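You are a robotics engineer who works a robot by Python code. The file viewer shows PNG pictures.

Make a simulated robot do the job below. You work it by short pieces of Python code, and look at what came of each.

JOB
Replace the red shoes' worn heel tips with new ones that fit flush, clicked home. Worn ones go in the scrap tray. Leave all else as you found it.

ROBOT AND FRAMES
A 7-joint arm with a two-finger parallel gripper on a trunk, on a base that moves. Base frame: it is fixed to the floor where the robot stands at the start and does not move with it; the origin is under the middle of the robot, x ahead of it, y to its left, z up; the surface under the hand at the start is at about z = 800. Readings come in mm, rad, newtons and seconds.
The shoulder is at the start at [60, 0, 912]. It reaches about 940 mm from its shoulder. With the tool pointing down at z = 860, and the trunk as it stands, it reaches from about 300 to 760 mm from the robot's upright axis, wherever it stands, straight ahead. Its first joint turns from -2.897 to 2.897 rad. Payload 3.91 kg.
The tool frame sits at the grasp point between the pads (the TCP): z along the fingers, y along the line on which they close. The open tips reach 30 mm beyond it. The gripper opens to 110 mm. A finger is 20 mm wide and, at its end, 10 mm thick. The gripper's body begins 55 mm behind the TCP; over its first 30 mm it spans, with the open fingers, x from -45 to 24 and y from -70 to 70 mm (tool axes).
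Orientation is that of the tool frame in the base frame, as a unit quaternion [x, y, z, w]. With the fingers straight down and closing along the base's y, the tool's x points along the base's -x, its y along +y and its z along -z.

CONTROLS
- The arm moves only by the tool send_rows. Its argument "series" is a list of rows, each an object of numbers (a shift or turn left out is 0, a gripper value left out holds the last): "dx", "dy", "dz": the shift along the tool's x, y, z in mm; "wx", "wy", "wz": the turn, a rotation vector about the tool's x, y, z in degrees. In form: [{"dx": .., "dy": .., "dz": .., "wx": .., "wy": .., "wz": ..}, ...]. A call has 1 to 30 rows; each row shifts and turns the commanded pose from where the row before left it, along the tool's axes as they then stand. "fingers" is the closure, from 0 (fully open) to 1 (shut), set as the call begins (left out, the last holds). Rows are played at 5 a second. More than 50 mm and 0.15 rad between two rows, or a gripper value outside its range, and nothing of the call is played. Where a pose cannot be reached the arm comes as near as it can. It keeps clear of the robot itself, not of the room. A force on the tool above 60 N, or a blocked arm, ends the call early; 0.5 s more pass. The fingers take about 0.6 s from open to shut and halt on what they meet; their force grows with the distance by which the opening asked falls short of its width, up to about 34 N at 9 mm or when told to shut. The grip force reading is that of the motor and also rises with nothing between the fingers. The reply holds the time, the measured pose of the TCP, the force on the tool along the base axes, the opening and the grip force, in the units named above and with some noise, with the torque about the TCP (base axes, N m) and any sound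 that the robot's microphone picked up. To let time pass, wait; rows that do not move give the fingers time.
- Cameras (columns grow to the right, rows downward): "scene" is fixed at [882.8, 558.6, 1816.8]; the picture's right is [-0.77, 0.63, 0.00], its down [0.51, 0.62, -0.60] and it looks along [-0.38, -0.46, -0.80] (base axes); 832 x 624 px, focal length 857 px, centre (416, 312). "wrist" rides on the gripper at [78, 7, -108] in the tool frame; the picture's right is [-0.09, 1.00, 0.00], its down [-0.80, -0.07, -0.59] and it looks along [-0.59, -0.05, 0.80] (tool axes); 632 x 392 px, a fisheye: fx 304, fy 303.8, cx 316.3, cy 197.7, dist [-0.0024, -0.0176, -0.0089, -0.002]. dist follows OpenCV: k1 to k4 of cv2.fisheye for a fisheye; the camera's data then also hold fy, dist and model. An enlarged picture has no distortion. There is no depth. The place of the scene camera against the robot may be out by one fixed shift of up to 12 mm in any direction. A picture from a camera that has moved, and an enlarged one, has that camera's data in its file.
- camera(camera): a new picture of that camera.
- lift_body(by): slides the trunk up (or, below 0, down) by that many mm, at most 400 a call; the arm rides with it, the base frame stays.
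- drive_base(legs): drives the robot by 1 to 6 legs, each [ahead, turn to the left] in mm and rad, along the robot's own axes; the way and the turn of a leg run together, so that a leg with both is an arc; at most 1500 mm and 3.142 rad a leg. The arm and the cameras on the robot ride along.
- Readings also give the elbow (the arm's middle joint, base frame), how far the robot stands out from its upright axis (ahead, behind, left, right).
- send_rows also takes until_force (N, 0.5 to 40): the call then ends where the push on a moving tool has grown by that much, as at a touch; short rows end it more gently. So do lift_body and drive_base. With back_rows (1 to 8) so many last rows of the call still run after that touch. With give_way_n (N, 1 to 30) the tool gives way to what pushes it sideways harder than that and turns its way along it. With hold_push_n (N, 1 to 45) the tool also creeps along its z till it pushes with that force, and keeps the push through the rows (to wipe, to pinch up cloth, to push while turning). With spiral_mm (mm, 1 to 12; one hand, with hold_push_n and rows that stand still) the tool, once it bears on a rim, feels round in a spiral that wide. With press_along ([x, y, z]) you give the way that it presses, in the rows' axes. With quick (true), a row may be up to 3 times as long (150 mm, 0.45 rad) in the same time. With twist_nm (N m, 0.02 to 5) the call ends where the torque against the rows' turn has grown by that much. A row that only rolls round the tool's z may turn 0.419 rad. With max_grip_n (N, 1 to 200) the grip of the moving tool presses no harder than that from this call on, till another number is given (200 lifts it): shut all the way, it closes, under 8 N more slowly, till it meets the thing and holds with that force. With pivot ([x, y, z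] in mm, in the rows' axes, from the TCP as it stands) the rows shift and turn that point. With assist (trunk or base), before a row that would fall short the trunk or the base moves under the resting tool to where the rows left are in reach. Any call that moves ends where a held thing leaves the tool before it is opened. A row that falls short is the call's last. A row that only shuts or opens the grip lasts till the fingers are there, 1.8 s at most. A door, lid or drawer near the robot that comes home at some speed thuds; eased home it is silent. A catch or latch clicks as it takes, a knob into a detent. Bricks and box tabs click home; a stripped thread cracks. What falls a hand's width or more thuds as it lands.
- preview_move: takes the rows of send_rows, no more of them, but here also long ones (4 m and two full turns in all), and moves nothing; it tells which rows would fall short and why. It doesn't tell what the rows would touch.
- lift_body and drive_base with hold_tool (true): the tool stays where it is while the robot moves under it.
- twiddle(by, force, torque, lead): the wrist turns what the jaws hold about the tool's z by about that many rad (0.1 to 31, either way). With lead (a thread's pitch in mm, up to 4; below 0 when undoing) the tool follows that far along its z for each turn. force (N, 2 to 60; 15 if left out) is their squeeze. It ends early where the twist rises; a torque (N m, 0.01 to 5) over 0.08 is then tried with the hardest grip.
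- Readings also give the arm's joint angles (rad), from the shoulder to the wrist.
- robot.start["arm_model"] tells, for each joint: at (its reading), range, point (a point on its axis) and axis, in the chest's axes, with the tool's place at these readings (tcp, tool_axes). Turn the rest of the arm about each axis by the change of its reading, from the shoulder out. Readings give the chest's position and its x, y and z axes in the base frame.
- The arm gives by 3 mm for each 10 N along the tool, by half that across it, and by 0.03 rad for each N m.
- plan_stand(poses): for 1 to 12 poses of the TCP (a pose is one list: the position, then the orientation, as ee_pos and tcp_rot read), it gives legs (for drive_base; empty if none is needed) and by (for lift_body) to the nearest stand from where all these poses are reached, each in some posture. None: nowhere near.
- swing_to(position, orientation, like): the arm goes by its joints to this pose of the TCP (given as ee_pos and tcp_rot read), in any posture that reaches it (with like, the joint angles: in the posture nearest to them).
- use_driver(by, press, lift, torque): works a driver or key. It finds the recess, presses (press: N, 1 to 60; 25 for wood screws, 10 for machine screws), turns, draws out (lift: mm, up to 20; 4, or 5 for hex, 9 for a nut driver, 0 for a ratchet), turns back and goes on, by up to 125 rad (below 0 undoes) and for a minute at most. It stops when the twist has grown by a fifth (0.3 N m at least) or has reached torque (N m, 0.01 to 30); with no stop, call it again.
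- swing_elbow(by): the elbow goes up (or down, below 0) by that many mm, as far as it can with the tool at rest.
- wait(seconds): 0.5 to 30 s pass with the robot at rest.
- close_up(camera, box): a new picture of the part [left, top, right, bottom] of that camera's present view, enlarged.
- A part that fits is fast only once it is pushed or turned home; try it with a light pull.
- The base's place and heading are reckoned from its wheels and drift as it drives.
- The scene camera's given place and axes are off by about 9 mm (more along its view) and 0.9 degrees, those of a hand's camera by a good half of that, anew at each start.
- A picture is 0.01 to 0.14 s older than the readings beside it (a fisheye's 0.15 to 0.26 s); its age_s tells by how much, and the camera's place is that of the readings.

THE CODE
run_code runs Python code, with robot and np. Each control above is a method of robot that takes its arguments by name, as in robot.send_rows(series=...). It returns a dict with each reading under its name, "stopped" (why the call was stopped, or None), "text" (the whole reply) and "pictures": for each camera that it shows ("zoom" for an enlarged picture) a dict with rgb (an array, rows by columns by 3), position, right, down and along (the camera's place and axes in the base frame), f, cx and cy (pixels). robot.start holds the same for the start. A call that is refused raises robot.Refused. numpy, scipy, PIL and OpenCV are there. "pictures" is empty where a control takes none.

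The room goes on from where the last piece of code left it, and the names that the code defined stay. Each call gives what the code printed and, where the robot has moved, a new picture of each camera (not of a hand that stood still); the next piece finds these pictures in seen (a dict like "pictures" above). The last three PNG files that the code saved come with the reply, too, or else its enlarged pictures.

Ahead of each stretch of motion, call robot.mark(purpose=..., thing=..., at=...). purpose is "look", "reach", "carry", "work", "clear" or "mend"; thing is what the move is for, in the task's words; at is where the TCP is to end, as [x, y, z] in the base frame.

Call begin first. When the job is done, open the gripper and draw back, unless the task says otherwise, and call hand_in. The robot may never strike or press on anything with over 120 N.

Request:
begin()

```text
The code runs in /workdir/runs/start0.
clock: 0.0
ee_pos: [449.2, -32.1, 1052.4]
tcp_rot: [0.0, 1.0, 0.0, 0.0]
wrist_force: [0.4, -0.3, 0.2]
moment: [-0.02, -0.01, -0.02]
grip_width: 110.0
grip_force: 0.0
joint angles: [0.023, 0.007, -0.061, 1.772, 0.0, 1.363, -0.082]
elbow: [99.2, -5.0, 1290.8]
trunk travel left (down, up): [-357.0, 253.0]
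robot x, y, heading: [-1.5, 0.3, -0.003]
stands out: [494.0, 250.0, 258.0, 258.0]
chest position: [1.0, 0.5, 912.2]
chest axes: [[1.0, 0.0, 0.0], [0.0, 1.0, -0.0001], [0.0, 0.0001, 1.0]]
at 0 s; pictures: scene, wrist
```

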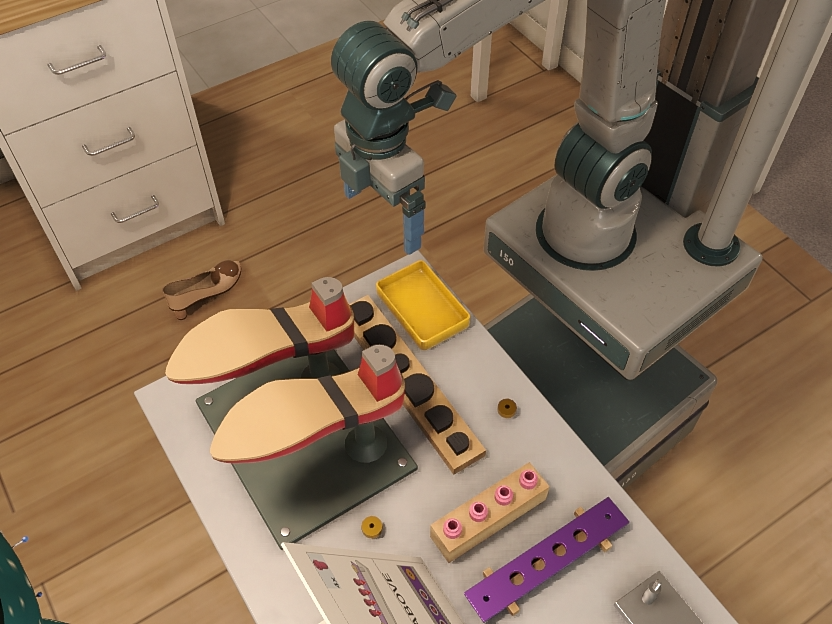

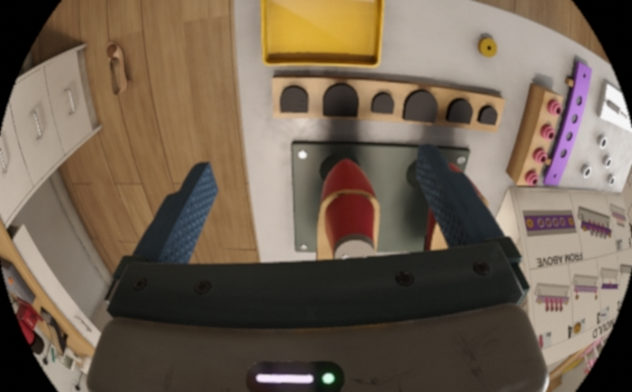

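```python
from PIL import Image
import json
s=robot.start
print(s.keys())
for k,v in s['pictures'].items():
    print(k,{a:b for a,b in v.items() if a!='rgb'})
print(s['arm_model'])
def save(p,name):
    Image.fromarray(p['rgb']).save(name)
def zoom(cam,box,name):
    r=robot.close_up(camera=cam,box=box)
    p=r['pictures']['zoom']; save(p,name); return p
z1=zoom('scene',[290,260,430,400],'z1.png')
z2=zoom('scene',[340,280,500,480],'z2.png')
z3=zoom('wrist',[260,60,520,150],'z3.png')
print({a:b for a,b in z1.items() if a!='rgb'}, z1['rgb'].shape)
```

```text
dict_keys(['stopped', 'text', 'clock', 'ee_pos', 'tcp_rot', 'wrist_force', 'moment', 'grip_width', 'grip_force', 'joint angles', 'elbow', 'trunk travel left (down, up)', 'robot x, y, heading', 'stands out', 'chest position', 'chest axes', 'pictures', 'arm_model'])
scene {'position': array([ 882.8,  558.6, 1816.8]), 'right': array([-0.7742,  0.6329,  0.    ]), 'down': array([ 0.5078,  0.6211, -0.597 ]), 'along': array([-0.3779, -0.4622, -0.8022]), 'f': 857.2, 'cx': 416.0, 'cy': 312.0, 'age_s': 0.076}
wrist {'position': array([ 371.7,  -25.2, 1160.2]), 'right': array([ 8.90e-02,  9.96e-01, -1.00e-04]), 'down': array([ 0.8005, -0.0714,  0.5949]), 'along': array([ 0.5926, -0.0529, -0.8038]), 'f': 304.0, 'cx': 316.3, 'cy': 197.7, 'fy': 303.8, 'dist': array([-0.0024, -0.0176, -0.0089, -0.002 ]), 'model': 'fisheye', 'age_s': 0.229}
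{'at': [0.02234, 0.00716, -0.06021, 1.77081, 0.00035, 1.3638, -0.0829], 'range': [[-2.86234, 2.86234], [-1.46608, 2.05949], [-2.56563, 2.56563], [0.03491, 2.56563], [-2.86234, 2.86234], [-2.00713, 2.00713], [-3.00197, 3.00197]], 'point': [[60.0, -0.1, -159.9], [60.0, -0.1, 0.1], [60.8, -0.1, 114.1], [100.3, -3.3, 379.8], [217.3, -13.0, 393.8], [449.4, -32.2, 344.9], [449.4, -32.2, 274.9]], 'axis': [[0.0, 0.0001, -1.0], [0.0224, 0.9997, 0.0001], [0.007, -0.0002, 1.0], [0.0826, 0.9966, -0.0004], [0.9753, -0.0809, -0.2055], [0.0827, 0.9966, 0.0], [0.0, 0.0, -1.0]], 'slides': [False, False, False, False, False, False, False], 'tcp': [449.4, -32.2, 139.9], 'tool_axes': [[-1.0, -0.0001, 0.0], [-0.0001, 1.0, 0.0], [0.0, 0.0, -1.0]]}
{'position': array([ 882.8,  558.6, 1816.8]), 'right': array([-0.7742,  0.6329,  0.    ]), 'down': array([ 0.5078,  0.6211, -0.597 ]), 'along': array([-0.3779, -0.4622, -0.8022]), 'f': 3820.7, 'cx': 665.6, 'cy': 231.8, 'age_s': 0.076} (624, 832, 3)
at 0 s; pictures: z1.png, z2.png, z3.png
```

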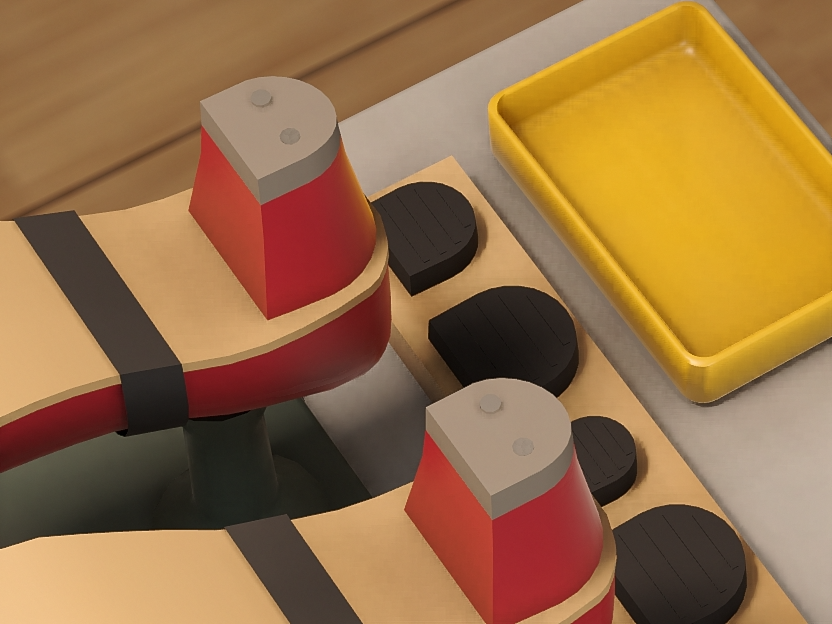

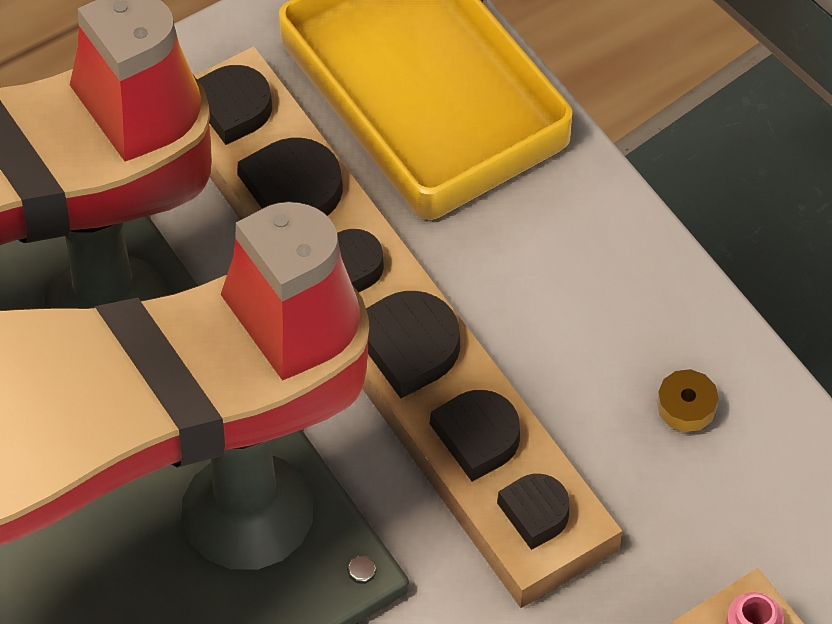

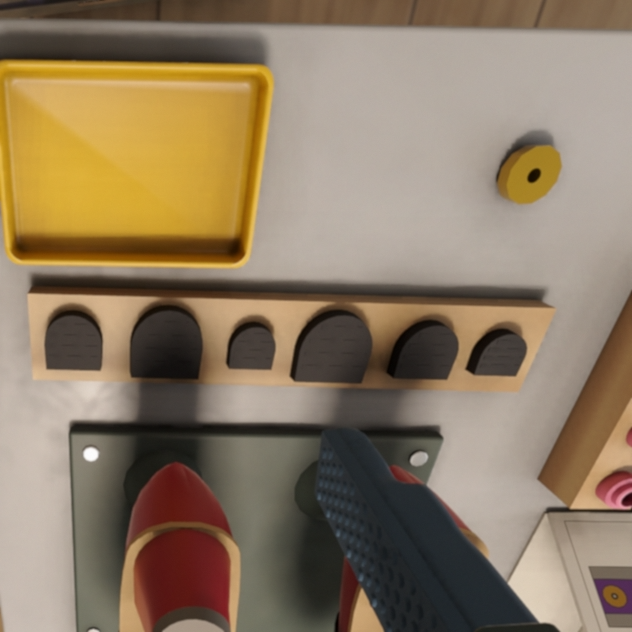

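```python
za=zoom('scene',[295,268,365,338],'za.png')
zb=zoom('scene',[345,335,415,405],'zb.png')
zc=zoom('scene',[395,365,495,475],'zc.png')
for z in (za,zb,zc,z3,z2): print({a:b for a,b in z.items() if a!='rgb'}, z['rgb'].shape)
```

```text
{'position': array([ 882.8,  558.6, 1816.8]), 'right': array([-0.7742,  0.6329,  0.    ]), 'down': array([ 0.5078,  0.6211, -0.597 ]), 'along': array([-0.3779, -0.4622, -0.8022]), 'f': 7641.4, 'cx': 1182.6, 'cy': 392.2, 'age_s': 0.076} (624, 832, 3)
{'position': array([ 882.8,  558.6, 1816.8]), 'right': array([-0.7742,  0.6329,  0.    ]), 'down': array([ 0.5078,  0.6211, -0.597 ]), 'along': array([-0.3779, -0.4622, -0.8022]), 'f': 7641.4, 'cx': 736.9, 'cy': -205.0, 'age_s': 0.076} (624, 832, 3)
{'position': array([ 882.8,  558.6, 1816.8]), 'right': array([-0.7742,  0.6329,  0.    ]), 'down': array([ 0.5078,  0.6211, -0.597 ]), 'along': array([-0.3779, -0.4622, -0.8022]), 'f': 4862.7, 'cx': 251.5, 'cy': -300.7, 'age_s': 0.076} (624, 832, 3)
{'position': array([ 371.7,  -25.2, 1160.2]), 'right': array([ 8.90e-02,  9.96e-01, -1.00e-04]), 'down': array([ 0.8005, -0.0714,  0.5949]), 'along': array([ 0.5926, -0.0529, -0.8038]), 'f': 580.7, 'cx': 117.1, 'cy': 536.5, 'age_s': 0.229} (632, 632, 3)
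{'position': array([ 882.8,  558.6, 1816.8]), 'right': array([-0.7742,  0.6329,  0.    ]), 'down': array([ 0.5078,  0.6211, -0.597 ]), 'along': array([-0.3779, -0.4622, -0.8022]), 'f': 2674.5, 'cx': 403.5, 'cy': 99.8, 'age_s': 0.076} (624, 832, 3)
at 0 s; pictures: za.png, zb.png, zc.png
```

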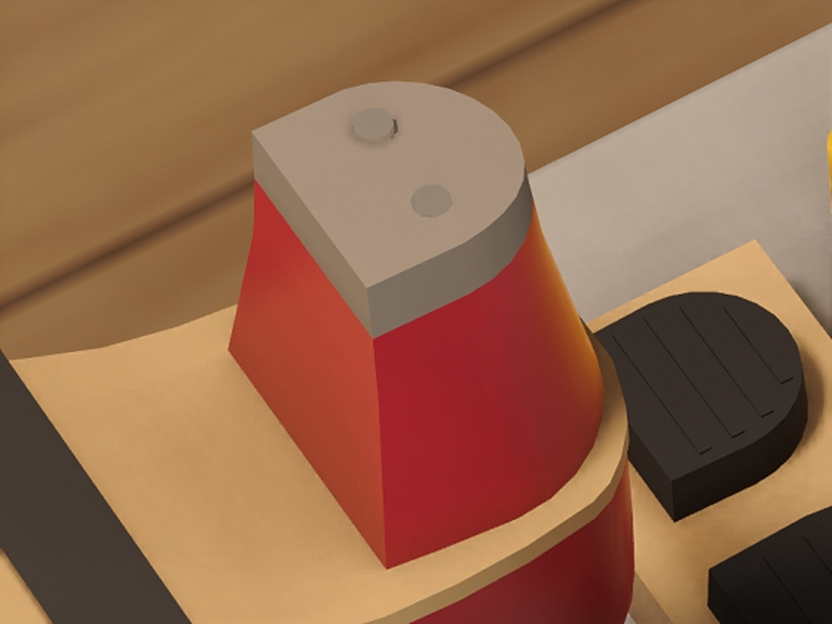

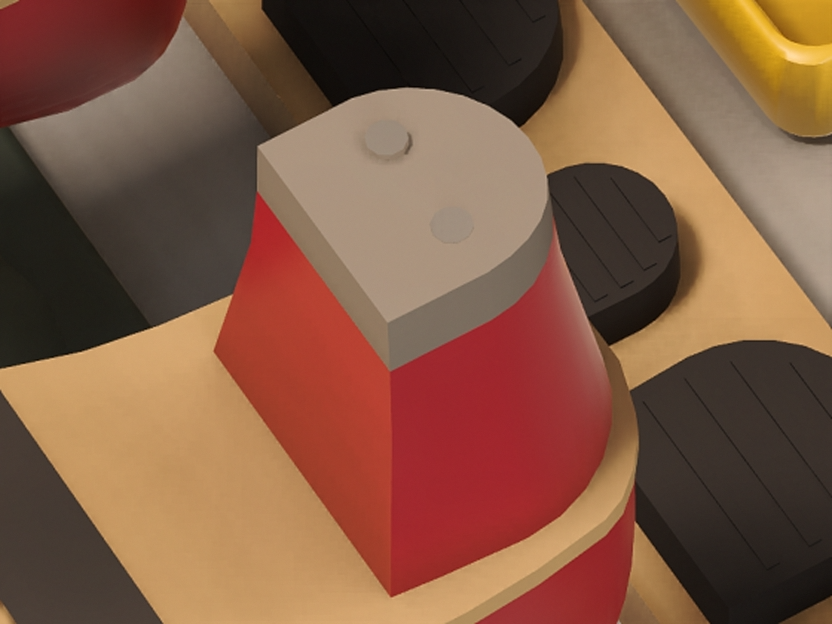

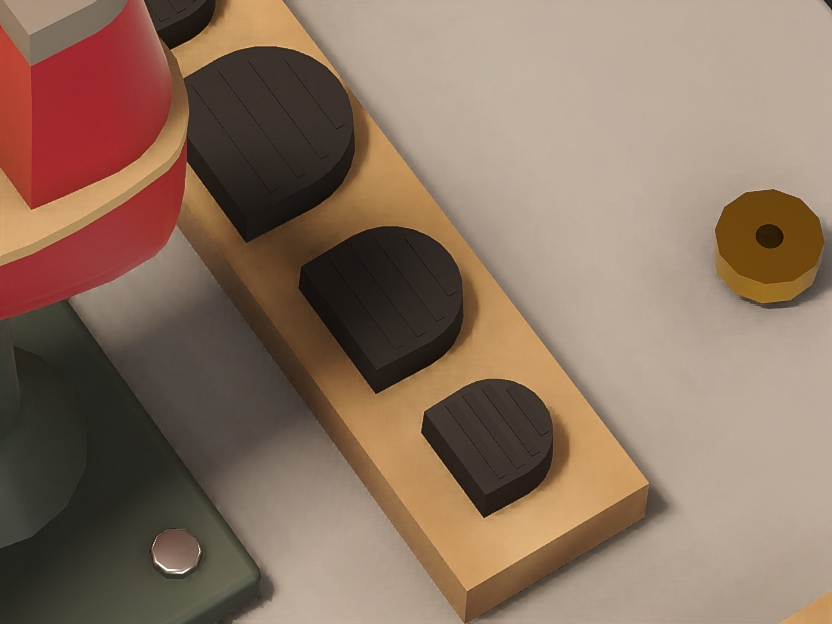

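```python
import cv2
from scipy.spatial.transform import Rotation as Rot
def ray(p,u,v):
    if p.get('model')=='fisheye':
        K=np.array([[p['f'],0,p['cx']],[0,p['fy'],p['cy']],[0,0,1.]])
        x,y=cv2.fisheye.undistortPoints(np.array([[[u,v]]],float),K,np.array(p['dist']))[0,0]
    else:
        x=(u-p['cx'])/p['f']; y=(v-p['cy'])/p['f']
    d=np.array(p['along'])+x*np.array(p['right'])+y*np.array(p['down'])
    return np.array(p['position'],float),d/np.linalg.norm(d)
def onz(p,u,v,z):
    o,d=ray(p,u,v); return o+d*(z-o[2])/d[2]
def tri(obs):
    A=np.zeros((3,3));b=np.zeros(3);R=[]
    for p,u,v in obs:
        o,d=ray(p,u,v);M=np.eye(3)-np.outer(d,d);A+=M;b+=M@o;R.append((o,M))
    X=np.linalg.solve(A,b)
    return X,[round(float(np.linalg.norm(M@(X-o))),2) for o,M in R]
def proj(p,X):
    d=np.atleast_2d(X)-p['position']
    c=np.stack([d@p['right'],d@p['down'],d@p['along']],1)
    if p.get('model')=='fisheye':
        r=np.hypot(c[:,0],c[:,1]);th=np.arctan2(r,c[:,2]);k=p['dist']
        td=th*(1+k[0]*th**2+k[1]*th**4+k[2]*th**6+k[3]*th**8)
        return np.stack([p['cx']+p['f']*td*c[:,0]/r,p['cy']+p['fy']*td*c[:,1]/r],1)
    return np.stack([p['cx']+p['f']*c[:,0]/c[:,2],p['cy']+p['f']*c[:,1]/c[:,2]],1)
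np.set_printoptions(precision=2,suppress=True)
for n,a,b in [('rack1',(648,484),(556,307)),('rack2',(465,591),(519,391)),('screw',(176,551),(419,458)),('washer',(769,236),(534,175)),('t6a',(423,413),(473,376)),('t6b',(484,494),(517,376)),('t5a',(301,268),(392,378)),('t5b',(376,369),(447,379))]:
    print(n,*tri([(zc,*a),(z3,*b)]))
print('rack0',*tri([(za,755,240),(z3,28,292)]))
print('t1b',*tri([(za,673,481),(z3,101,370)]))
zw=zoom('wrist',[300,150,420,270],'zw.png')
zw2=zoom('wrist',[270,60,370,140],'zw2.png')
zs=zoom('scene',[130,230,530,560],'zs.png')
```

```text
rack1 [484.29 213.91 819.18] [0.2, 0.2]
rack2 [533.96 208.29 819.85] [0.32, 0.32]
screw [577.47 158.5  817.61] [0.24, 0.24]
washer [417.49 182.21 816.23] [0.67, 0.67]
t6a [516.51 171.74 830.29] [0.4, 0.4]
t6b [518.96 196.65 830.92] [0.18, 0.18]
t5a [513.7  124.78 829.95] [0.37, 0.37]
t5b [517.24 156.62 830.49] [0.01, 0.01]
rack0 [449.32 -81.79 823.53] [0.6, 0.6]
t1b [493.07 -45.65 832.89] [0.35, 0.35]
at 0 s; pictures: zw.png, zw2.png, zs.png
```

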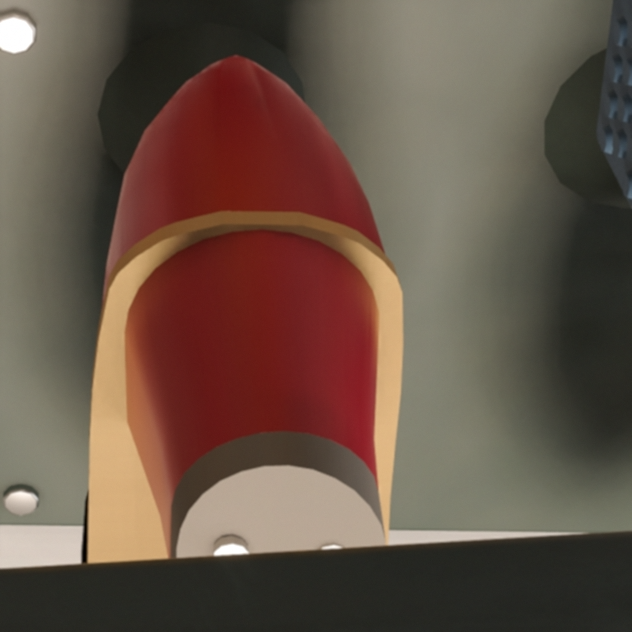

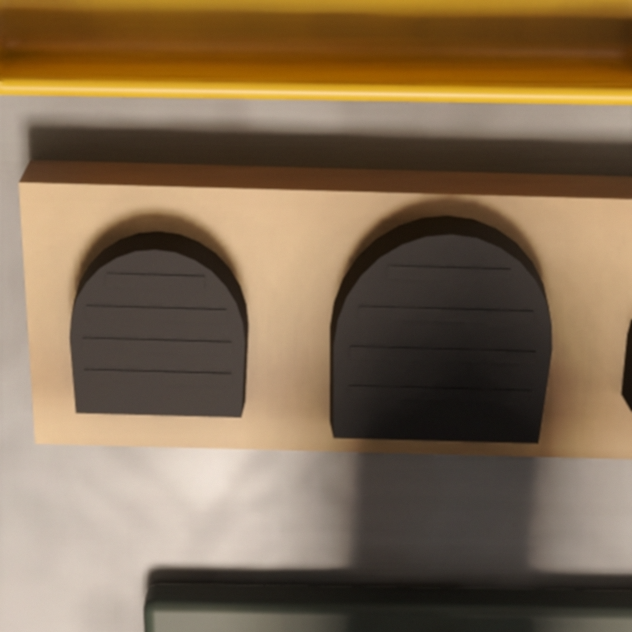

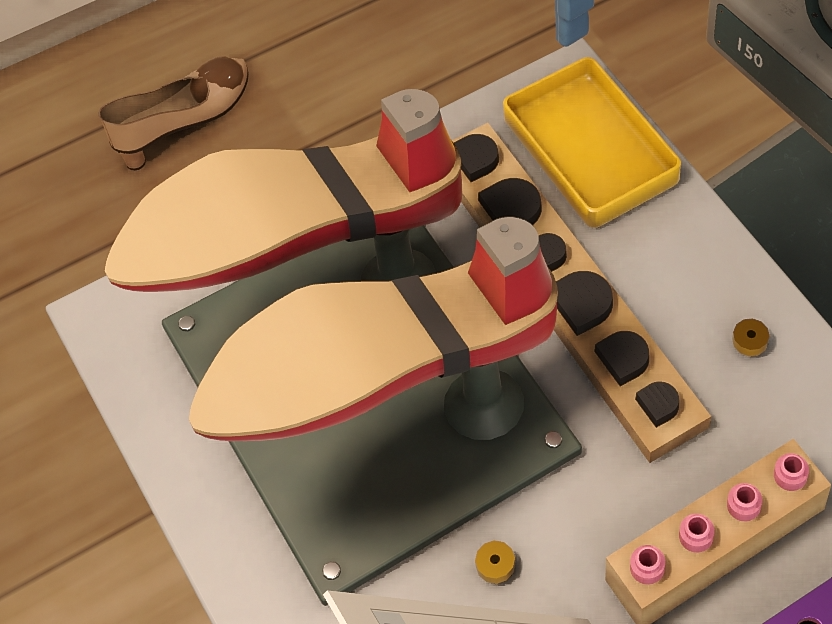

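```python
X,e=tri([(za,373,123),(zw,231,551)]);print(X,e)
X2,e=tri([(za,431,200),(zw,333,557)]);print(X2,e)
for zt in (X2[2]-5,X2[2],X2[2]+5):
    print('z',zt)
    for p,pts in [(za,[(252,131),(367,288),(373,124),(431,200)]),(zb,[(258,147),(388,321),(386,137),(451,225)])]:
        P=[onz(p,*q,zt) for q in pts]
        d=P[1]-P[0]
        print(P[0],P[1],np.linalg.norm(d),np.degrees(np.arctan2(-d[0],d[1])),P[2],P[3],np.linalg.norm(P[3]-P[2]))
for n,p,a,b in [('t1',zw2,(76,412),(242,417)),('t2',zw2,(334,437),(538,443)),('t3',z3,(229,368),(272,369)),('t4',z3,(293,381),(362,382)),('t5',z3,(392,378),(447,379)),('t6',z3,(473,376),(517,376)),('t5',zc,(301,268),(376,369)),('t6',zc,(423,413),(484,494))]:
    A=onz(p,*a,831);B=onz(p,*b,831);d=B-A
    print(n,A,B,np.linalg.norm(d),np.degrees(np.arctan2(-d[0],d[1])))
```

```text
[553.42 -18.63 997.26] [0.88, 0.88]
[555.39  -2.54 997.85] [0.67, 0.67]
z 992.8526126304953
[565.6  -32.13 992.85] [569.23   0.12 992.85] 32.45423304086061 -6.432343408532473 [551.96 -22.57 992.85] [553.59  -6.7  992.85] 15.961356867537194
[578.93  88.63 992.85] [582.26 120.54 992.85] 32.08766100071116 -5.951569789405169 [565.1   97.91 992.85] [566.98 114.06 992.85] 16.258002928260794
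z 997.8526126304953
[567.52 -28.55 997.85] [571.14   3.51 997.85] 32.25728944022316 -6.432343408532537 [553.96 -19.05 997.85] [555.59  -3.27 997.85] 15.864497789444307
[580.78  91.48 997.85] [584.08 123.2  997.85] 31.892941887011776 -5.951569789405159 [567.02 100.71 997.85] [568.9  116.76 997.85] 16.15934369845147
z 1002.8526126304953
[ 569.45  -24.96 1002.85] [ 573.04    6.9  1002.85] 32.060345839585935 -6.432343408532557 [ 555.97  -15.52 1002.85] [ 557.58    0.16 1002.85] 15.767638711351308
[ 582.62   94.33 1002.85] [ 585.91  125.86 1002.85] 31.698222773312295 -5.951569789405374 [ 568.95  103.51 1002.85] [ 570.82  119.46 1002.85] 16.060684468642158
t1 [490.11 -77.16 831.  ] [493.9  -45.67 831.  ] 31.722879617404168 -6.8767411522814355
t2 [499.42 -28.42 831.  ] [504.12  10.74 831.  ] 39.442204093122704 -6.845394438348673
t3 [498.96  28.66 831.  ] [501.78  53.56 831.  ] 25.06507707845163 -6.464764199440273
t4 [510.2   66.37 831.  ] [514.43 106.92 831.  ] 40.76862052322374 -5.963770230387826
t5 [513.52 124.06 831.  ] [517.01 156.35 831.  ] 32.477839680928014 -6.176431689920439
t6 [516.5  171.06 831.  ] [518.79 196.72 831.  ] 25.758017844943822 -5.1040354030110855
t5 [513.82 125.49 831.  ] [517.44 156.82 831.  ] 31.540474767336438 -6.590125789307675
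t6 [516.46 172.27 831.  ] [519.13 196.57 831.  ] 24.450436923158637 -6.282870549451489
at 0 s; pictures: none, as the robot has not moved
```

```python
zg=zoom('scene',[310,70,470,260],'zg.png')
zf=zoom('wrist',[130,130,270,270],'zf.png')
zf2=zoom('wrist',[390,120,530,260],'zf2.png')
```

```text
at 0 s; pictures: zg.png, zf.png, zf2.png
```

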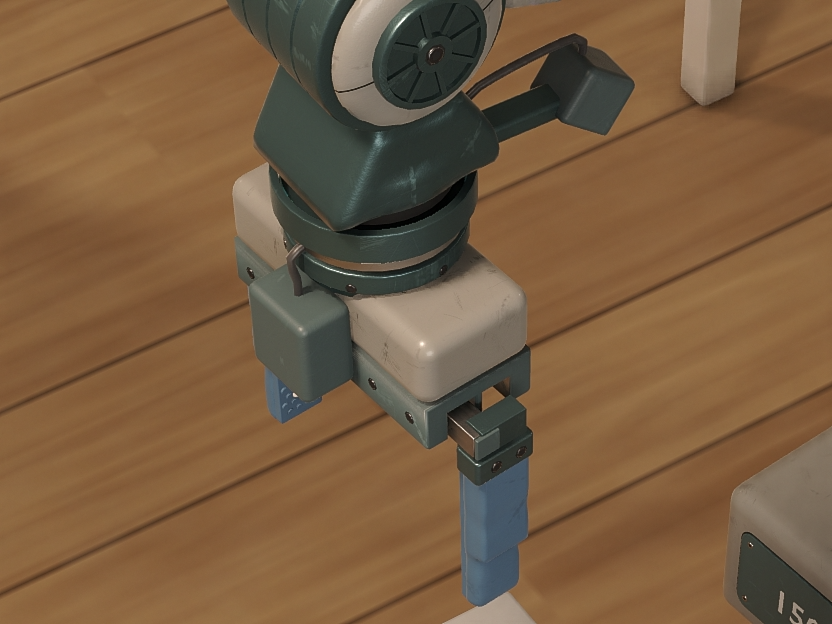

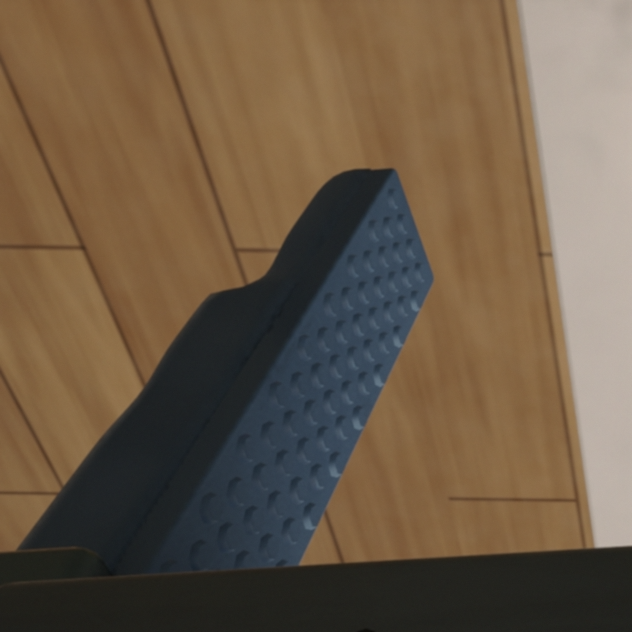

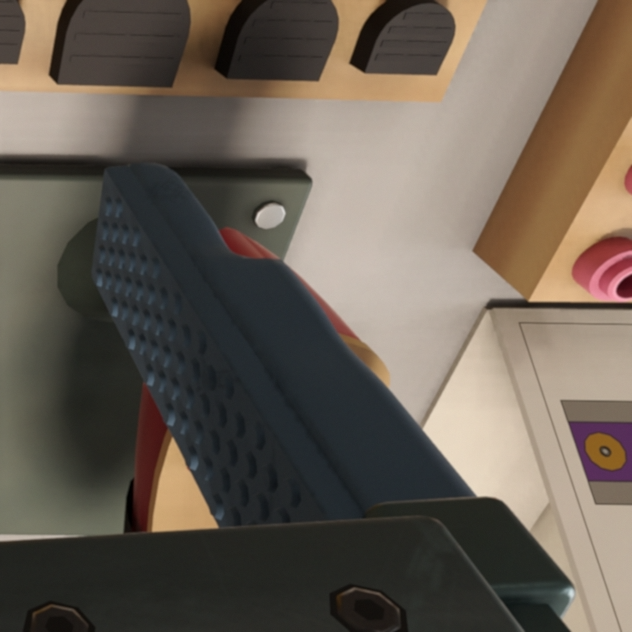

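```python
def pose(r): return np.array(r['ee_pos'],float),Rot.from_quat(r['tcp_rot']).as_matrix()
P0,R0=pose(s)
for p,t,uv in [(zf,(10,-55,30),(395,169)),(zf,(-10,-55,30),(434,279)),(zf2,(10,55,30),(105,168)),(zf2,(-10,55,30),(92,272))]:
    X=P0+R0@np.array(t); print(t,proj(p,X),uv, R0.T@(onz(p,*uv,X[2])-P0), p['f'])
for t in [(-10,65,30),(10,65,30),(-10,55,30),(-10,-55,30),(-10,-65,30),(-24,65,55),(24,65,55),(-45,0,55),(-45,20,55),(-45,-20,55),(-24,65,-55),(24,65,-55),(-45,20,-55),(-45,-20,-55),(78,7,-108)]:
    print(t,proj(zg,P0+R0@np.array(t)))
def ony(p,u,v,n,c):
    o,d=ray(p,u,v); n=np.array(n); return o+d*(c-n@o)/(n@d)
yaw=np.radians(-6.4); U=np.array([np.cos(yaw),np.sin(yaw),0]);V=np.array([-np.sin(yaw),np.cos(yaw),0])
HA=np.array([553.4,-10.7,998])
for n,uv in [('upper back',(237,55)),('sole low',(262,211)),('sole top',(262,225)),('heel base',(262,231)),('tip bottom',(279,432)),('tip top',(281,465))]:
    X=ony(zw,*uv,V,V@HA); print(n,X,(X-HA)@U)
# rays in the u-z plane
for n,uv in [('upper back',(237,55)),('sole low',(262,211)),('sole top',(262,225)),('tip bottom',(279,432)),('tip top',(281,465))]:
    print(n,[(z,round((onz(zw,*uv,z)-HA)@U,1),round((onz(zw,*uv,z)-HA)@V,1)) for z in (880,900,920,940,950,960,989,998)])
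# vertical edge of tip / heel base
for z in (987,988,989,990): print(z,onz(za,373,338,z),onz(zb,391,372,z))
for z in (940,945,950,955): 
    a,b=onz(za,229,349,z),onz(za,387,568,z); print(z,((a+b)/2-HA)@U,((a+b)/2-HA)@V,np.linalg.norm(a-b))
for z in (820,821,822,823): print(z,onz(zc,377,392,z),onz(za,676,521,z), onz(za,673,481,831))
```

```text
(10, -55, 30) [[402.14 136.36]] (395, 169) [  5.03 -57.55  30.  ] 1106.9
(-10, -55, 30) [[442.58 255.26]] (434, 279) [-14.13 -57.5   30.  ] 1106.9
(10, 55, 30) [[115.34 138.8 ]] (105, 168) [ 5.28 54.05 30.  ] 993.4
(-10, 55, 30) [[ 99.63 253.73]] (92, 272) [-13.41  54.18  30.  ] 993.4
(-10, 65, 30) [[488.51 612.51]]
(10, 65, 30) [[530.2  586.54]]
(-10, 55, 30) [[471.51 596.59]]
(-10, -55, 30) [[294.03 430.25]]
(-10, -65, 30) [[278.71 415.89]]
(-24, 65, 55) [[459.77 673.86]]
(24, 65, 55) [[557.95 611.96]]
(-45, 0, 55) [[310.61 598.7 ]]
(-45, 20, 55) [[342.33 629.75]]
(-45, -20, 55) [[279.43 568.18]]
(-24, 65, -55) [[455.97 471.6 ]]
(24, 65, -55) [[563.02 407.88]]
(-45, 20, -55) [[328.   426.17]]
(-45, -20, -55) [[259.81 362.93]]
(78, 7, -108) [[577.23 139.24]]
upper back [524.51  -7.46 890.58] -29.071308307865475
sole low [525.27  -7.54 944.46] -28.307846132208148
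sole top [527.02  -7.74 946.18] -26.544885349630878
heel base [527.77  -7.83 946.92] -25.790715603090785
tip bottom [538.69  -9.05 985.78] -14.798837487489564
tip top [540.88  -9.3  990.88] -12.597063174039677
upper back [(880, np.float64(-23.2), np.float64(1.4)), (900, np.float64(-34.3), np.float64(-1.2)), (920, np.float64(-45.4), np.float64(-3.8)), (940, np.float64(-56.5), np.float64(-6.4)), (950, np.float64(-62.1), np.float64(-7.6)), (960, np.float64(-67.7), np.float64(-8.9)), (989, np.float64(-83.8), np.float64(-12.7)), (998, np.float64(-88.8), np.float64(-13.8))]
sole low [(880, np.float64(16.7), np.float64(10.4)), (900, np.float64(2.7), np.float64(7.1)), (920, np.float64(-11.2), np.float64(3.9)), (940, np.float64(-25.2), np.float64(0.7)), (950, np.float64(-32.2), np.float64(-0.9)), (960, np.float64(-39.2), np.float64(-2.5)), (989, np.float64(-59.4), np.float64(-7.2)), (998, np.float64(-65.7), np.float64(-8.6))]
sole top [(880, np.float64(20.6), np.float64(10.7)), (900, np.float64(6.3), np.float64(7.5)), (920, np.float64(-7.9), np.float64(4.2)), (940, np.float64(-22.1), np.float64(1.0)), (950, np.float64(-29.3), np.float64(-0.6)), (960, np.float64(-36.4), np.float64(-2.2)), (989, np.float64(-57.0), np.float64(-6.9)), (998, np.float64(-63.4), np.float64(-8.4))]
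tip bottom [(880, np.float64(84.8), np.float64(21.0)), (900, np.float64(65.9), np.float64(17.0)), (920, np.float64(47.1), np.float64(13.1)), (940, np.float64(28.3), np.float64(9.1)), (950, np.float64(18.9), np.float64(7.1)), (960, np.float64(9.5), np.float64(5.1)), (989, np.float64(-17.8), np.float64(-0.6)), (998, np.float64(-26.3), np.float64(-2.4))]
tip top [(880, np.float64(96.3), np.float64(22.7)), (900, np.float64(76.7), np.float64(18.6)), (920, np.float64(57.0), np.float64(14.5)), (940, np.float64(37.4), np.float64(10.4)), (950, np.float64(27.6), np.float64(8.4)), (960, np.float64(17.7), np.float64(6.3)), (989, np.float64(-10.8), np.float64(0.4)), (998, np.float64(-19.6), np.float64(-1.5))]
987 [571.38   3.65 987.  ] [584.57 123.81 987.  ]
988 [571.75   4.32 988.  ] [584.93 124.33 988.  ]
989 [572.13   4.99 989.  ] [585.29 124.86 989.  ]
990 [572.5    5.66 990.  ] [585.65 125.38 990.  ]
940 20.50669521580262 -3.4337412921223844 45.99791442087893
945 21.894589799804898 0.021457635449572153 45.735608795759816
950 23.282484383807066 3.476656563021516 45.47330317064072
955 24.670378967809466 6.931855490593429 45.21099754552175
820 [517.06 157.08 820.  ] [492.54 -47.25 820.  ] [492.48 -47.14 831.  ]
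821 [517.42 157.48 821.  ] [492.93 -46.64 821.  ] [492.48 -47.14 831.  ]
822 [517.79 157.89 822.  ] [493.32 -46.04 822.  ] [492.48 -47.14 831.  ]
823 [518.16 158.29 823.  ] [493.71 -45.43 823.  ] [492.48 -47.14 831.  ]
at 0 s; pictures: none, as the robot has not moved
```

```python
from scipy.spatial.transform import Slerp
RD=np.diag([-1.,1,-1])
def Rtool(yawdeg,tilt=0):
    # tilt>0: top of the tool leans back toward the robot
    return Rot.from_euler('z',yawdeg,degrees=True).as_matrix()@Rot.from_euler('y',-tilt,degrees=True).as_matrix()@RD
last=s; LOG=[]
def show(r):
    P,R=pose(r); e=Rot.from_matrix(R@RD).as_euler('ZYX',degrees=True)
    print('t',r['clock'],'P',P,'ypr',e,'F',r['wrist_force'],'M',r['moment'],'w',r['grip_width'],'g',r['grip_force'],'stop',r['stopped'])
    for l in r['text'].split('\n'):
        if not any(l.startswith(k) for k in ('clock','ee_pos','tcp_rot','wrist_force','moment','grip_','joint','elbow','trunk','robot x','stands','chest')): print('   ',l)
def rows_for(poses,start=None):
    P,R=start if start is not None else pose(last); rows=[]
    for Q,S in poses:
        d=R.T@(Q-P); w=Rot.from_matrix(R.T@S).as_rotvec(degrees=True)
        rows.append(dict(dx=float(d[0]),dy=float(d[1]),dz=float(d[2]),wx=float(w[0]),wy=float(w[1]),wz=float(w[2]))); P,R=Q,S
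    return rows
def path(way,Rend=None,step=28,blend=20,start=None,rspan=(0,1),nmin=2):
    P,R=start if start is not None else pose(last)
    if Rend is None: Rend=R
    pts=[P]+[np.array(w,float) for w in way]; dense=[pts[0]]
    for i in range(1,len(pts)-1):
        a,b,c=pts[i-1:i+2]; la,lc=np.linalg.norm(a-b),np.linalg.norm(c-b)
        p0=b+(a-b)/la*min(blend,la/2); p2=b+(c-b)/lc*min(blend,lc/2)
        dense+=[(1-t)**2*p0+2*t*(1-t)*b+t*t*p2 for t in np.linspace(0,1,12)]
    dense.append(pts[-1]); dense=np.array(dense)
    L=np.r_[0,np.cumsum(np.linalg.norm(np.diff(dense,axis=0),axis=1)+1e-9)]
    ang=np.linalg.norm(Rot.from_matrix(R.T@Rend).as_rotvec())
    n=int(min(28,max(nmin,np.ceil(1.5*L[-1]/step),np.ceil(1.5*ang/0.1/(rspan[1]-rspan[0])))))
    sl=Slerp([0,1],Rot.from_matrix([R,Rend])); out=[]
    for k in range(1,n+1):
        t=k/n; f=3*t*t-2*t**3
        out.append((np.array([np.interp(f*L[-1],L,dense[:,j]) for j in range(3)]),sl(np.clip((f-rspan[0])/(rspan[1]-rspan[0]),0,1)).as_matrix()))
    return out
def send(rows,**k):
    global last
    if 'width' in k: k['fingers']=1-k.pop('width')/110
    r=robot.send_rows(series=rows,**k); last=r; LOG.append(r); show(r); return r
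Z=dict(dx=0.)
robot.mark(purpose='reach',thing='worn heel tip of the first red shoe',at=[558,-11,1021])
r=send(rows_for(path([[558,-11,1046]],Rtool(-6.4)))+[Z],width=56)
hA=r
a1=zoom('wrist',[236,120,396,280],'a1.png')
a2=zoom('scene',[280,225,390,335],'a2.png')
a3=zoom('wrist',[200,0,500,200],'a3.png')
```

```text
t 1.9 P [ 559.5  -10.3 1045.9] ypr [-6.54 -0.11  0.01] F [-0.5, -0.3, 0.4] M [0.02, -0.01, 0.02] w 56.4 g 0.1 stop None
at 2 s; pictures: scene, wrist, a1.png, a2.png, a3.png
```

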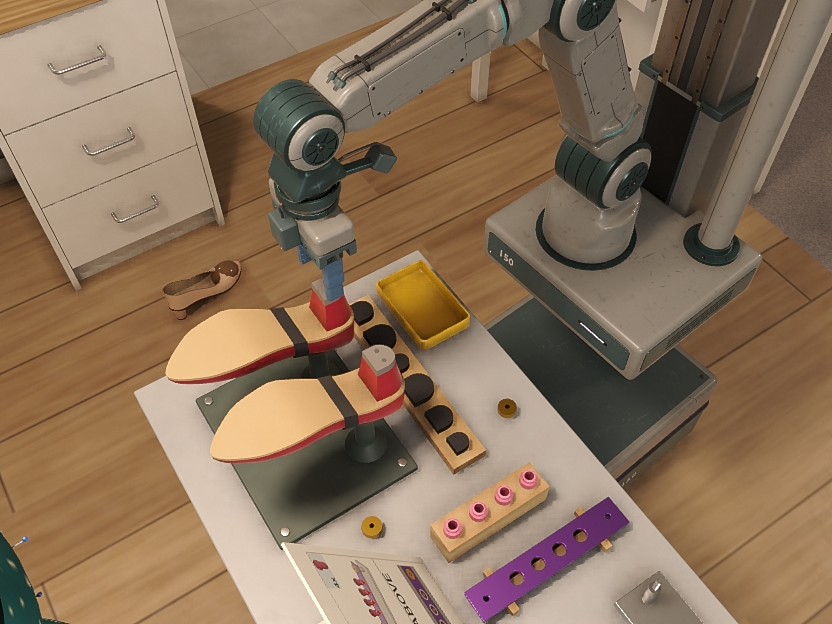

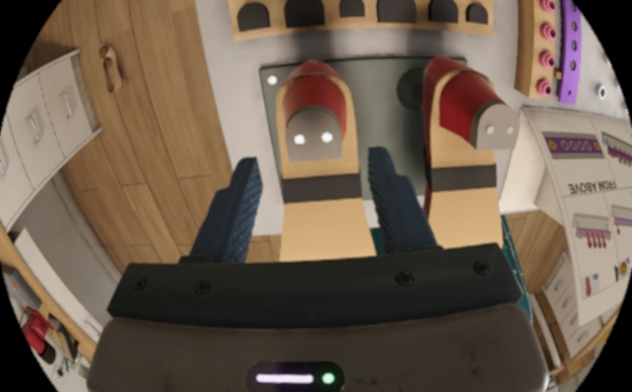

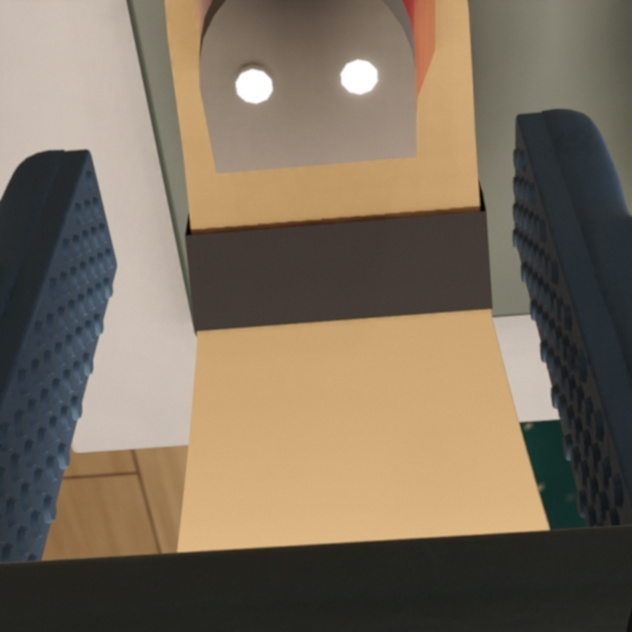

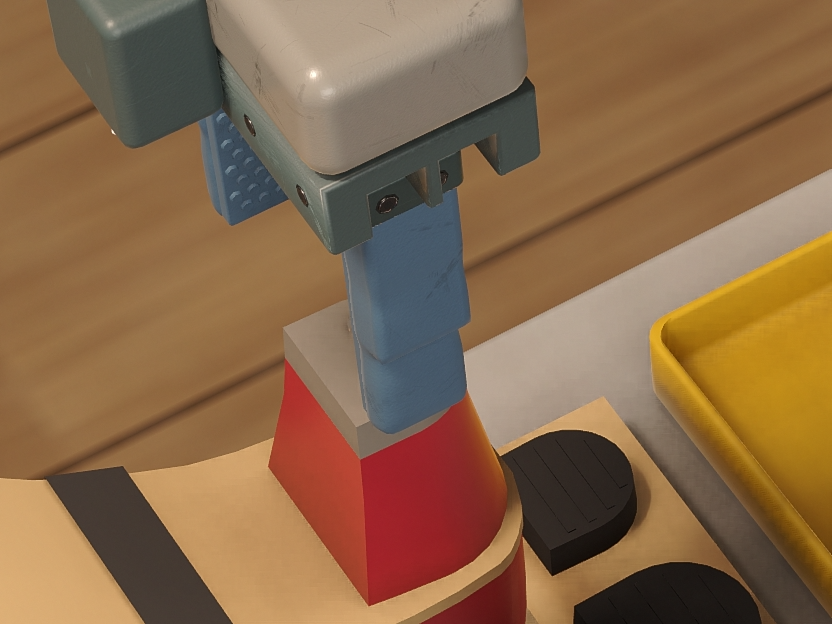

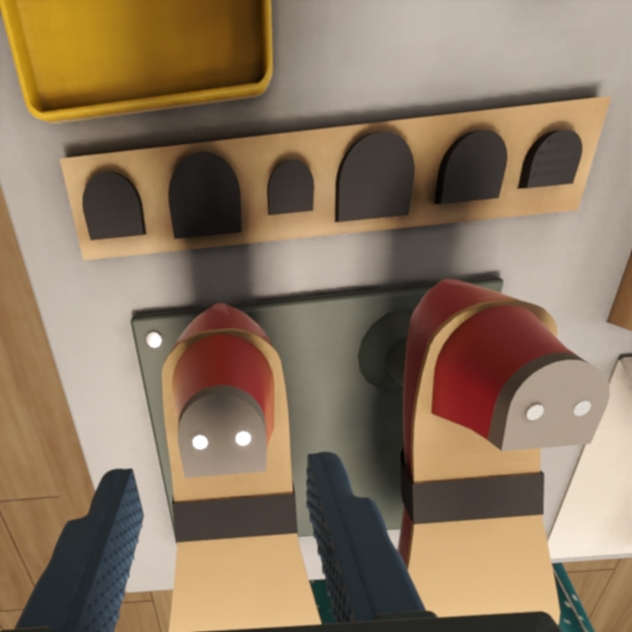

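```python
a4=zoom('wrist',[270,85,360,175],'a4.png')
a5=zoom('wrist',[445,80,535,170],'a5.png')
a6=zoom('wrist',[410,0,510,60],'a6.png')
for p in (a1,a3,a4,a5,a6): print(p['position'],p['along'],p['f'])
r=robot.camera(camera='wrist'); print(r.keys()); print(r['text'])
```

```text
[ 482.     5.  1156.6] [ 0.59 -0.12 -0.8 ] 1141.7
[ 482.     5.  1156.6] [ 0.59 -0.12 -0.8 ] 467.8
[ 482.     5.  1156.6] [ 0.59 -0.12 -0.8 ] 1989.5
[ 482.     5.  1156.6] [ 0.59 -0.12 -0.8 ] 1248.5
[ 482.     5.  1156.6] [ 0.59 -0.12 -0.8 ] 1059.6
dict_keys(['stopped', 'text', 'taken', 'pictures'])
taken
at 2 s; pictures: a4.png, a5.png, a6.png
```

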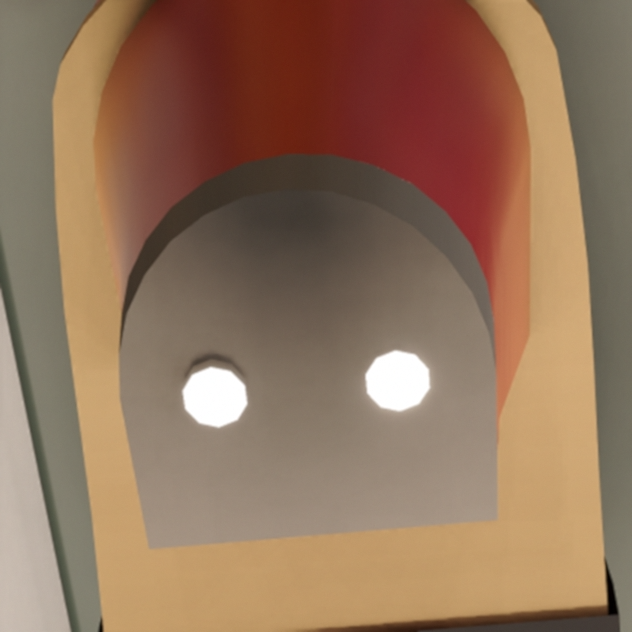

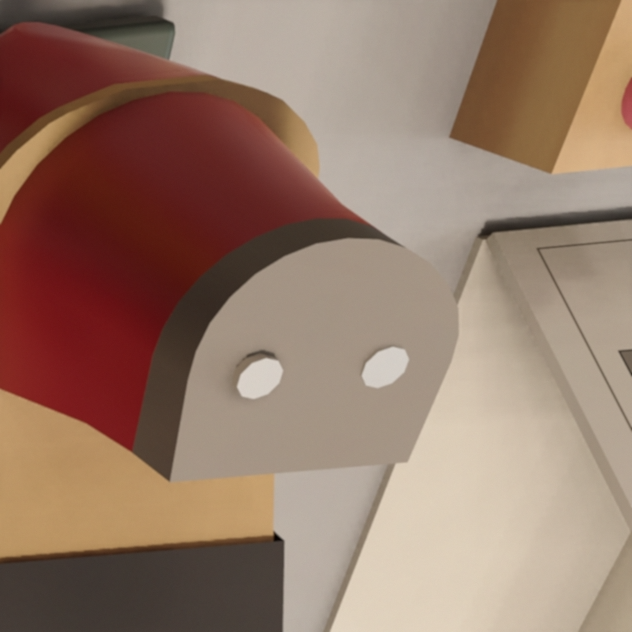

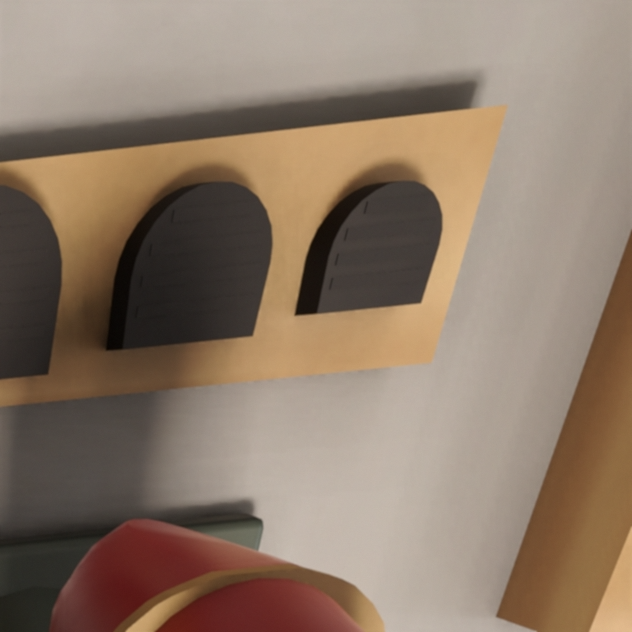

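```python
from scipy.optimize import least_squares
def iswrist(p): return abs(p['position'][2]-1816.8)>1
CAL=np.zeros(12)
def corr(p,c=None):
    c=CAL if c is None else c
    k=c[:6] if iswrist(p) else c[6:12]
    M=np.stack([p['right'],p['down'],p['along']],1); q=dict(p)
    q['position']=p['position']+M@k[:3]; M2=M@Rot.from_rotvec(k[3:],degrees=True).as_matrix()
    q['right'],q['down'],q['along']=M2.T; return q
OBS={
'rack1':[(zc,648,484),(z3,556,307),(a6,507,105)],
'rack2':[(zc,465,591),(z3,519,391),(a6,432,362)],
'rack0':[(za,755,240),(zw2,20,182),(a3,60,158)],
'rack3':[(zw2,35,443),(a3,83,260)],
'screwB':[(zc,176,551),(zf2,270,215)],
'screwA':[(zw,15,32),(a3,154,339.5)],
'screwC':[(zw,20,500),(zs,186.5,322.5)],
'washer':[(zc,769,236),(z3,534,175)],
't6a':[(zc,423,413),(zf2,365,73),(a6,316,313)],
't6b':[(zc,484,494),(zf2,437,75),(a6,421,303)],
't5a':[(zc,301,268),(zf2,227,79),(a6,123,349)],
't5b':[(zc,376,369),(zf2,319,81),(a6,253,336)],
't1a':[(zw2,76,412),(a3,90,240)],
't1b':[(za,673,481),(zw2,242,417),(a3,143,235)],
'Aa':[(za,252,131),(a4,149,549)],
'Ab':[(za,367,288),(a4,497,519)],
'An1':[(za,373,123),(a4,215,397)],
'An2':[(za,431,200),(a4,398,381)],
'Ba':[(zb,258,147),(a5,170,481)],
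'Bb':[(zb,388,321),(a5,407,461)],
'Bn1':[(zb,386,137),(a5,260,378)],
'Bn2':[(zb,451,225),(a5,385.5,367)],
'Ba_':[(zb,258,192),(a5,133,448)],
}
# finger corners: (pic, reading, sx, sy, u, v)
FOB=[(zf,s,1,-1,395,169),(zf,s,-1,-1,434,279),(zf2,s,1,1,105,168),(zf2,s,-1,1,92,272),
(a1,hA,1,-1,88,150),(a1,hA,-1,-1,117,266),(a1,hA,1,1,516,115),(a2,hA,-1,-1,231,225),(zg,s,-1,-1,282,423)]
SAMEZ=[['rack0','rack1','rack2','rack3'],['t6a','t6b','t5a','t5b','t1a','t1b'],['Aa','Ab','Ba','Bb'],['screwA','screwB','screwC']]
def bundle():
    global CAL,PT
    names=list(OBS); X0=np.array([tri([(corr(p),u,v) for p,u,v in OBS[n]])[0] for n in names])
    def sig(p,X): return np.hypot(1.0,0.25*p['f']/np.linalg.norm(X-p['position'])) if not iswrist(p) else np.hypot(np.hypot(1.0,0.2*p['f']/np.linalg.norm(X-p['position'])),0.0007*p['f'])
    def res(x):
        c=x[:12]; g=x[12:15]; X=dict(zip(names,x[15:].reshape(-1,3))); o=[]
        for n in names:
            for p,u,v in OBS[n]: o+=list((proj(corr(p,c),X[n])[0]-(u,v))/sig(p,X[n]))
        for p,rd,sx,sy,u,v in FOB:
            P,R=pose(rd); Y=P+R@np.array([sx*(10+g[0]),sy*(rd['grip_width']/2+g[1]),30+g[2]])
            o+=list((proj(corr(p,c),Y)[0]-(u,v))/sig(p,Y))
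        for grp in SAMEZ:
            zz=np.array([X[n][2] for n in grp]); o+=list((zz-zz.mean())/0.15)
        o+=list(c/np.array([3,3,3,.3,.3,.3,6,6,9,.55,.55,.55]))+list(g/np.array([.7,1,.3]))
        return np.array(o)
    f=least_squares(res,np.r_[CAL,0,0,0,X0.ravel()],loss='soft_l1',f_scale=2)
    sd=np.sqrt(np.diag(np.linalg.inv(f.jac.T@f.jac)))
    CAL=f.x[:12]; PT=dict(zip(names,f.x[15:].reshape(-1,3)))
    print('cal',f.x[:15],'\nsd',sd[:15],'rms',np.sqrt(np.mean(f.fun**2)),'max',np.abs(f.fun).max(),np.abs(f.fun).argmax())
    for n,d in zip(names,sd[15:].reshape(-1,3)): print(n,PT[n],d)
bundle()
for a,b in [('Aa','Ab'),('Ba','Bb'),('t1a','t1b'),('t5a','t5b'),('rack0','rack1'),('Aa','Ba'),('t1a','t5a')]:
    d=PT[b]-PT[a]; print(a,b,(PT[a]+PT[b])/2,np.linalg.norm(d),np.degrees(np.arctan2(-d[0],d[1])))
```

```text
cal [ 3.54 -3.81 -4.09  0.04 -0.67  0.4   4.81 -1.83 -6.19 -0.25 -0.06  0.4
 -0.48  1.57  0.01] 
sd [0.4  0.46 0.69 0.14 0.12 0.11 2.23 2.75 2.54 0.15 0.13 0.13 0.16 0.21
 0.3 ] rms 0.7331585742314869 max 3.513674811112283 109
rack1 [483.8  218.19 814.76] [0.85 0.82 0.88]
rack2 [533.84 212.   814.82] [0.81 0.82 0.88]
rack0 [445.62 -82.42 814.81] [0.57 0.62 0.88]
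rack3 [495.67 -88.89 814.8 ] [0.63 0.65 0.88]
screwB [577.24 161.04 812.01] [0.82 0.76 1.01]
screwA [551.86 -59.79 812.  ] [0.65 0.65 1.03]
screwC [722.61 -79.93 812.  ] [0.89 0.8  1.03]
washer [415.66 186.7  810.72] [0.91 0.83 1.09]
t6a [515.33 175.36 825.47] [0.76 0.72 0.82]
t6b [518.47 200.27 825.54] [0.79 0.78 0.82]
t5a [512.64 128.24 825.49] [0.7  0.63 0.82]
t5b [516.63 160.13 825.53] [0.74 0.69 0.82]
t1a [486.25 -77.65 825.51] [0.58 0.6  0.82]
t1b [490.44 -45.53 825.52] [0.55 0.54 0.82]
Aa [565.38 -27.   995.24] [0.33 0.29 0.59]
Ab [569.12   5.32 995.22] [0.34 0.27 0.59]
An1 [551.69 -17.33 995.08] [0.31 0.28 0.71]
An2 [553.55  -1.13 995.22] [0.32 0.26 0.69]
Ba [579.3   94.25 995.26] [0.42 0.4  0.59]
Bb [582.88 126.37 995.31] [0.46 0.49 0.59]
Bn1 [565.54 103.92 995.56] [0.41 0.41 0.64]
Bn2 [567.46 120.11 995.56] [0.44 0.45 0.64]
Ba_ [579.45  93.8  984.23] [0.42 0.4  0.66]
Aa Ab [567.25 -10.84 995.23] 32.538769487298524 -6.608307782398155
Ba Bb [581.09 110.31 995.28] 32.315627674290354 -6.364288717152461
t1a t1b [488.34 -61.59 825.52] 32.383617058645534 -7.435725075060258
t5a t5b [514.63 144.18 825.51] 32.13733717988136 -7.126175940497745
rack0 rack1 [464.71  67.88 814.79] 303.0225911920007 -7.237829063810855
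Aa Ba [572.34  33.63 995.25] 122.04844353066372 -6.54750070502349
t1a t5a [499.44  25.3  825.5 ] 207.56782707976708 -7.30601708433734
at 2 s; pictures: none, as the robot has not moved
```

```python
def frame(yawdeg):
    y=np.radians(yawdeg); return np.array([np.cos(y),np.sin(y),0]),np.array([-np.sin(y),np.cos(y),0])
U,V=frame(-6.5); Ur,Vr=frame(-7.25); W=np.array([0,0,1.])
def ortho(p,C,U,V,half=26,res=12):
    n=int(2*half*res); g=(np.arange(n)-n/2+.5)/res
    vv,uu=np.meshgrid(g,g); X=C+uu.reshape(-1,1)*U+vv.reshape(-1,1)*V
    uv=(proj(corr(p),X)-0.5).reshape(n,n,2).astype(np.float32)
    return cv2.remap(p['rgb'],uv[...,0],uv[...,1],cv2.INTER_CUBIC)
def outline(w=32.3,L=32.3):
    r=w/2; a=np.linspace(0,np.pi,25)
    return np.array([(L/2,r)]+[(-L/2+r-r*np.sin(t),r*np.cos(t)) for t in a]+[(L/2,-r)])
def ov(im,half=26,res=12,gam=1):
    im=(255*(im/255.)**gam).astype(np.uint8).copy()
    o=outline(); pts=((o[:,::-1]+half)*res*16).astype(np.int32)
    cv2.polylines(im,[pts],True,(0,255,0),1,cv2.LINE_AA,4); return im
CA=(PT['Aa']+PT['Ab'])/2-16.15*U; CB=(PT['Ba']+PT['Bb'])/2-16.15*U
C1=(PT['t1a']+PT['t1b'])/2-16.15*Ur; C5=(PT['t5a']+PT['t5b'])/2-16.15*Ur
print(CA,CB,C1,C5)
im=np.vstack([np.hstack([ov(ortho(a4,CA,U,V)),ov(ortho(a5,CB,U,V))]),np.hstack([ov(ortho(zw2,C1,Ur,Vr),gam=.6),ov(ortho(zc,C5,Ur,Vr),gam=.6)])])
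Image.fromarray(im).save('o.png')
for z in (820,825,830):
    print(z,[onz(corr(zs),*q,z)[:2] for q in [(501,99),(592,56),(684,162),(594,215)]],[onz(corr(z3),*q,z)[:2] for q in [(275,65),(250,267),(8,264)]])
```

```text
[551.21  -9.01 995.23] [565.04 112.14 995.28] [472.32 -59.55 825.52] [498.61 146.22 825.51]
820 [array([425.44, -91.55]), array([341.98, -79.5 ]), array([355.52,  46.73]), array([440.01,  40.33])] [array([358.28,  50.24]), array([443.16,  41.79]), array([428.45, -88.86])]
825 [array([427.71, -88.29]), array([344.67, -76.3 ]), array([358.13,  49.3 ]), array([442.2 ,  42.94])] [array([358.4,  49.2]), array([442.04,  40.87]), array([427.55, -87.86])]
830 [array([429.98, -85.02]), array([347.35, -73.09]), array([360.75,  51.88]), array([444.4 ,  45.55])] [array([358.52,  48.15]), array([440.92,  39.95]), array([426.64, -86.87])]
at 2 s; pictures: o.png
```

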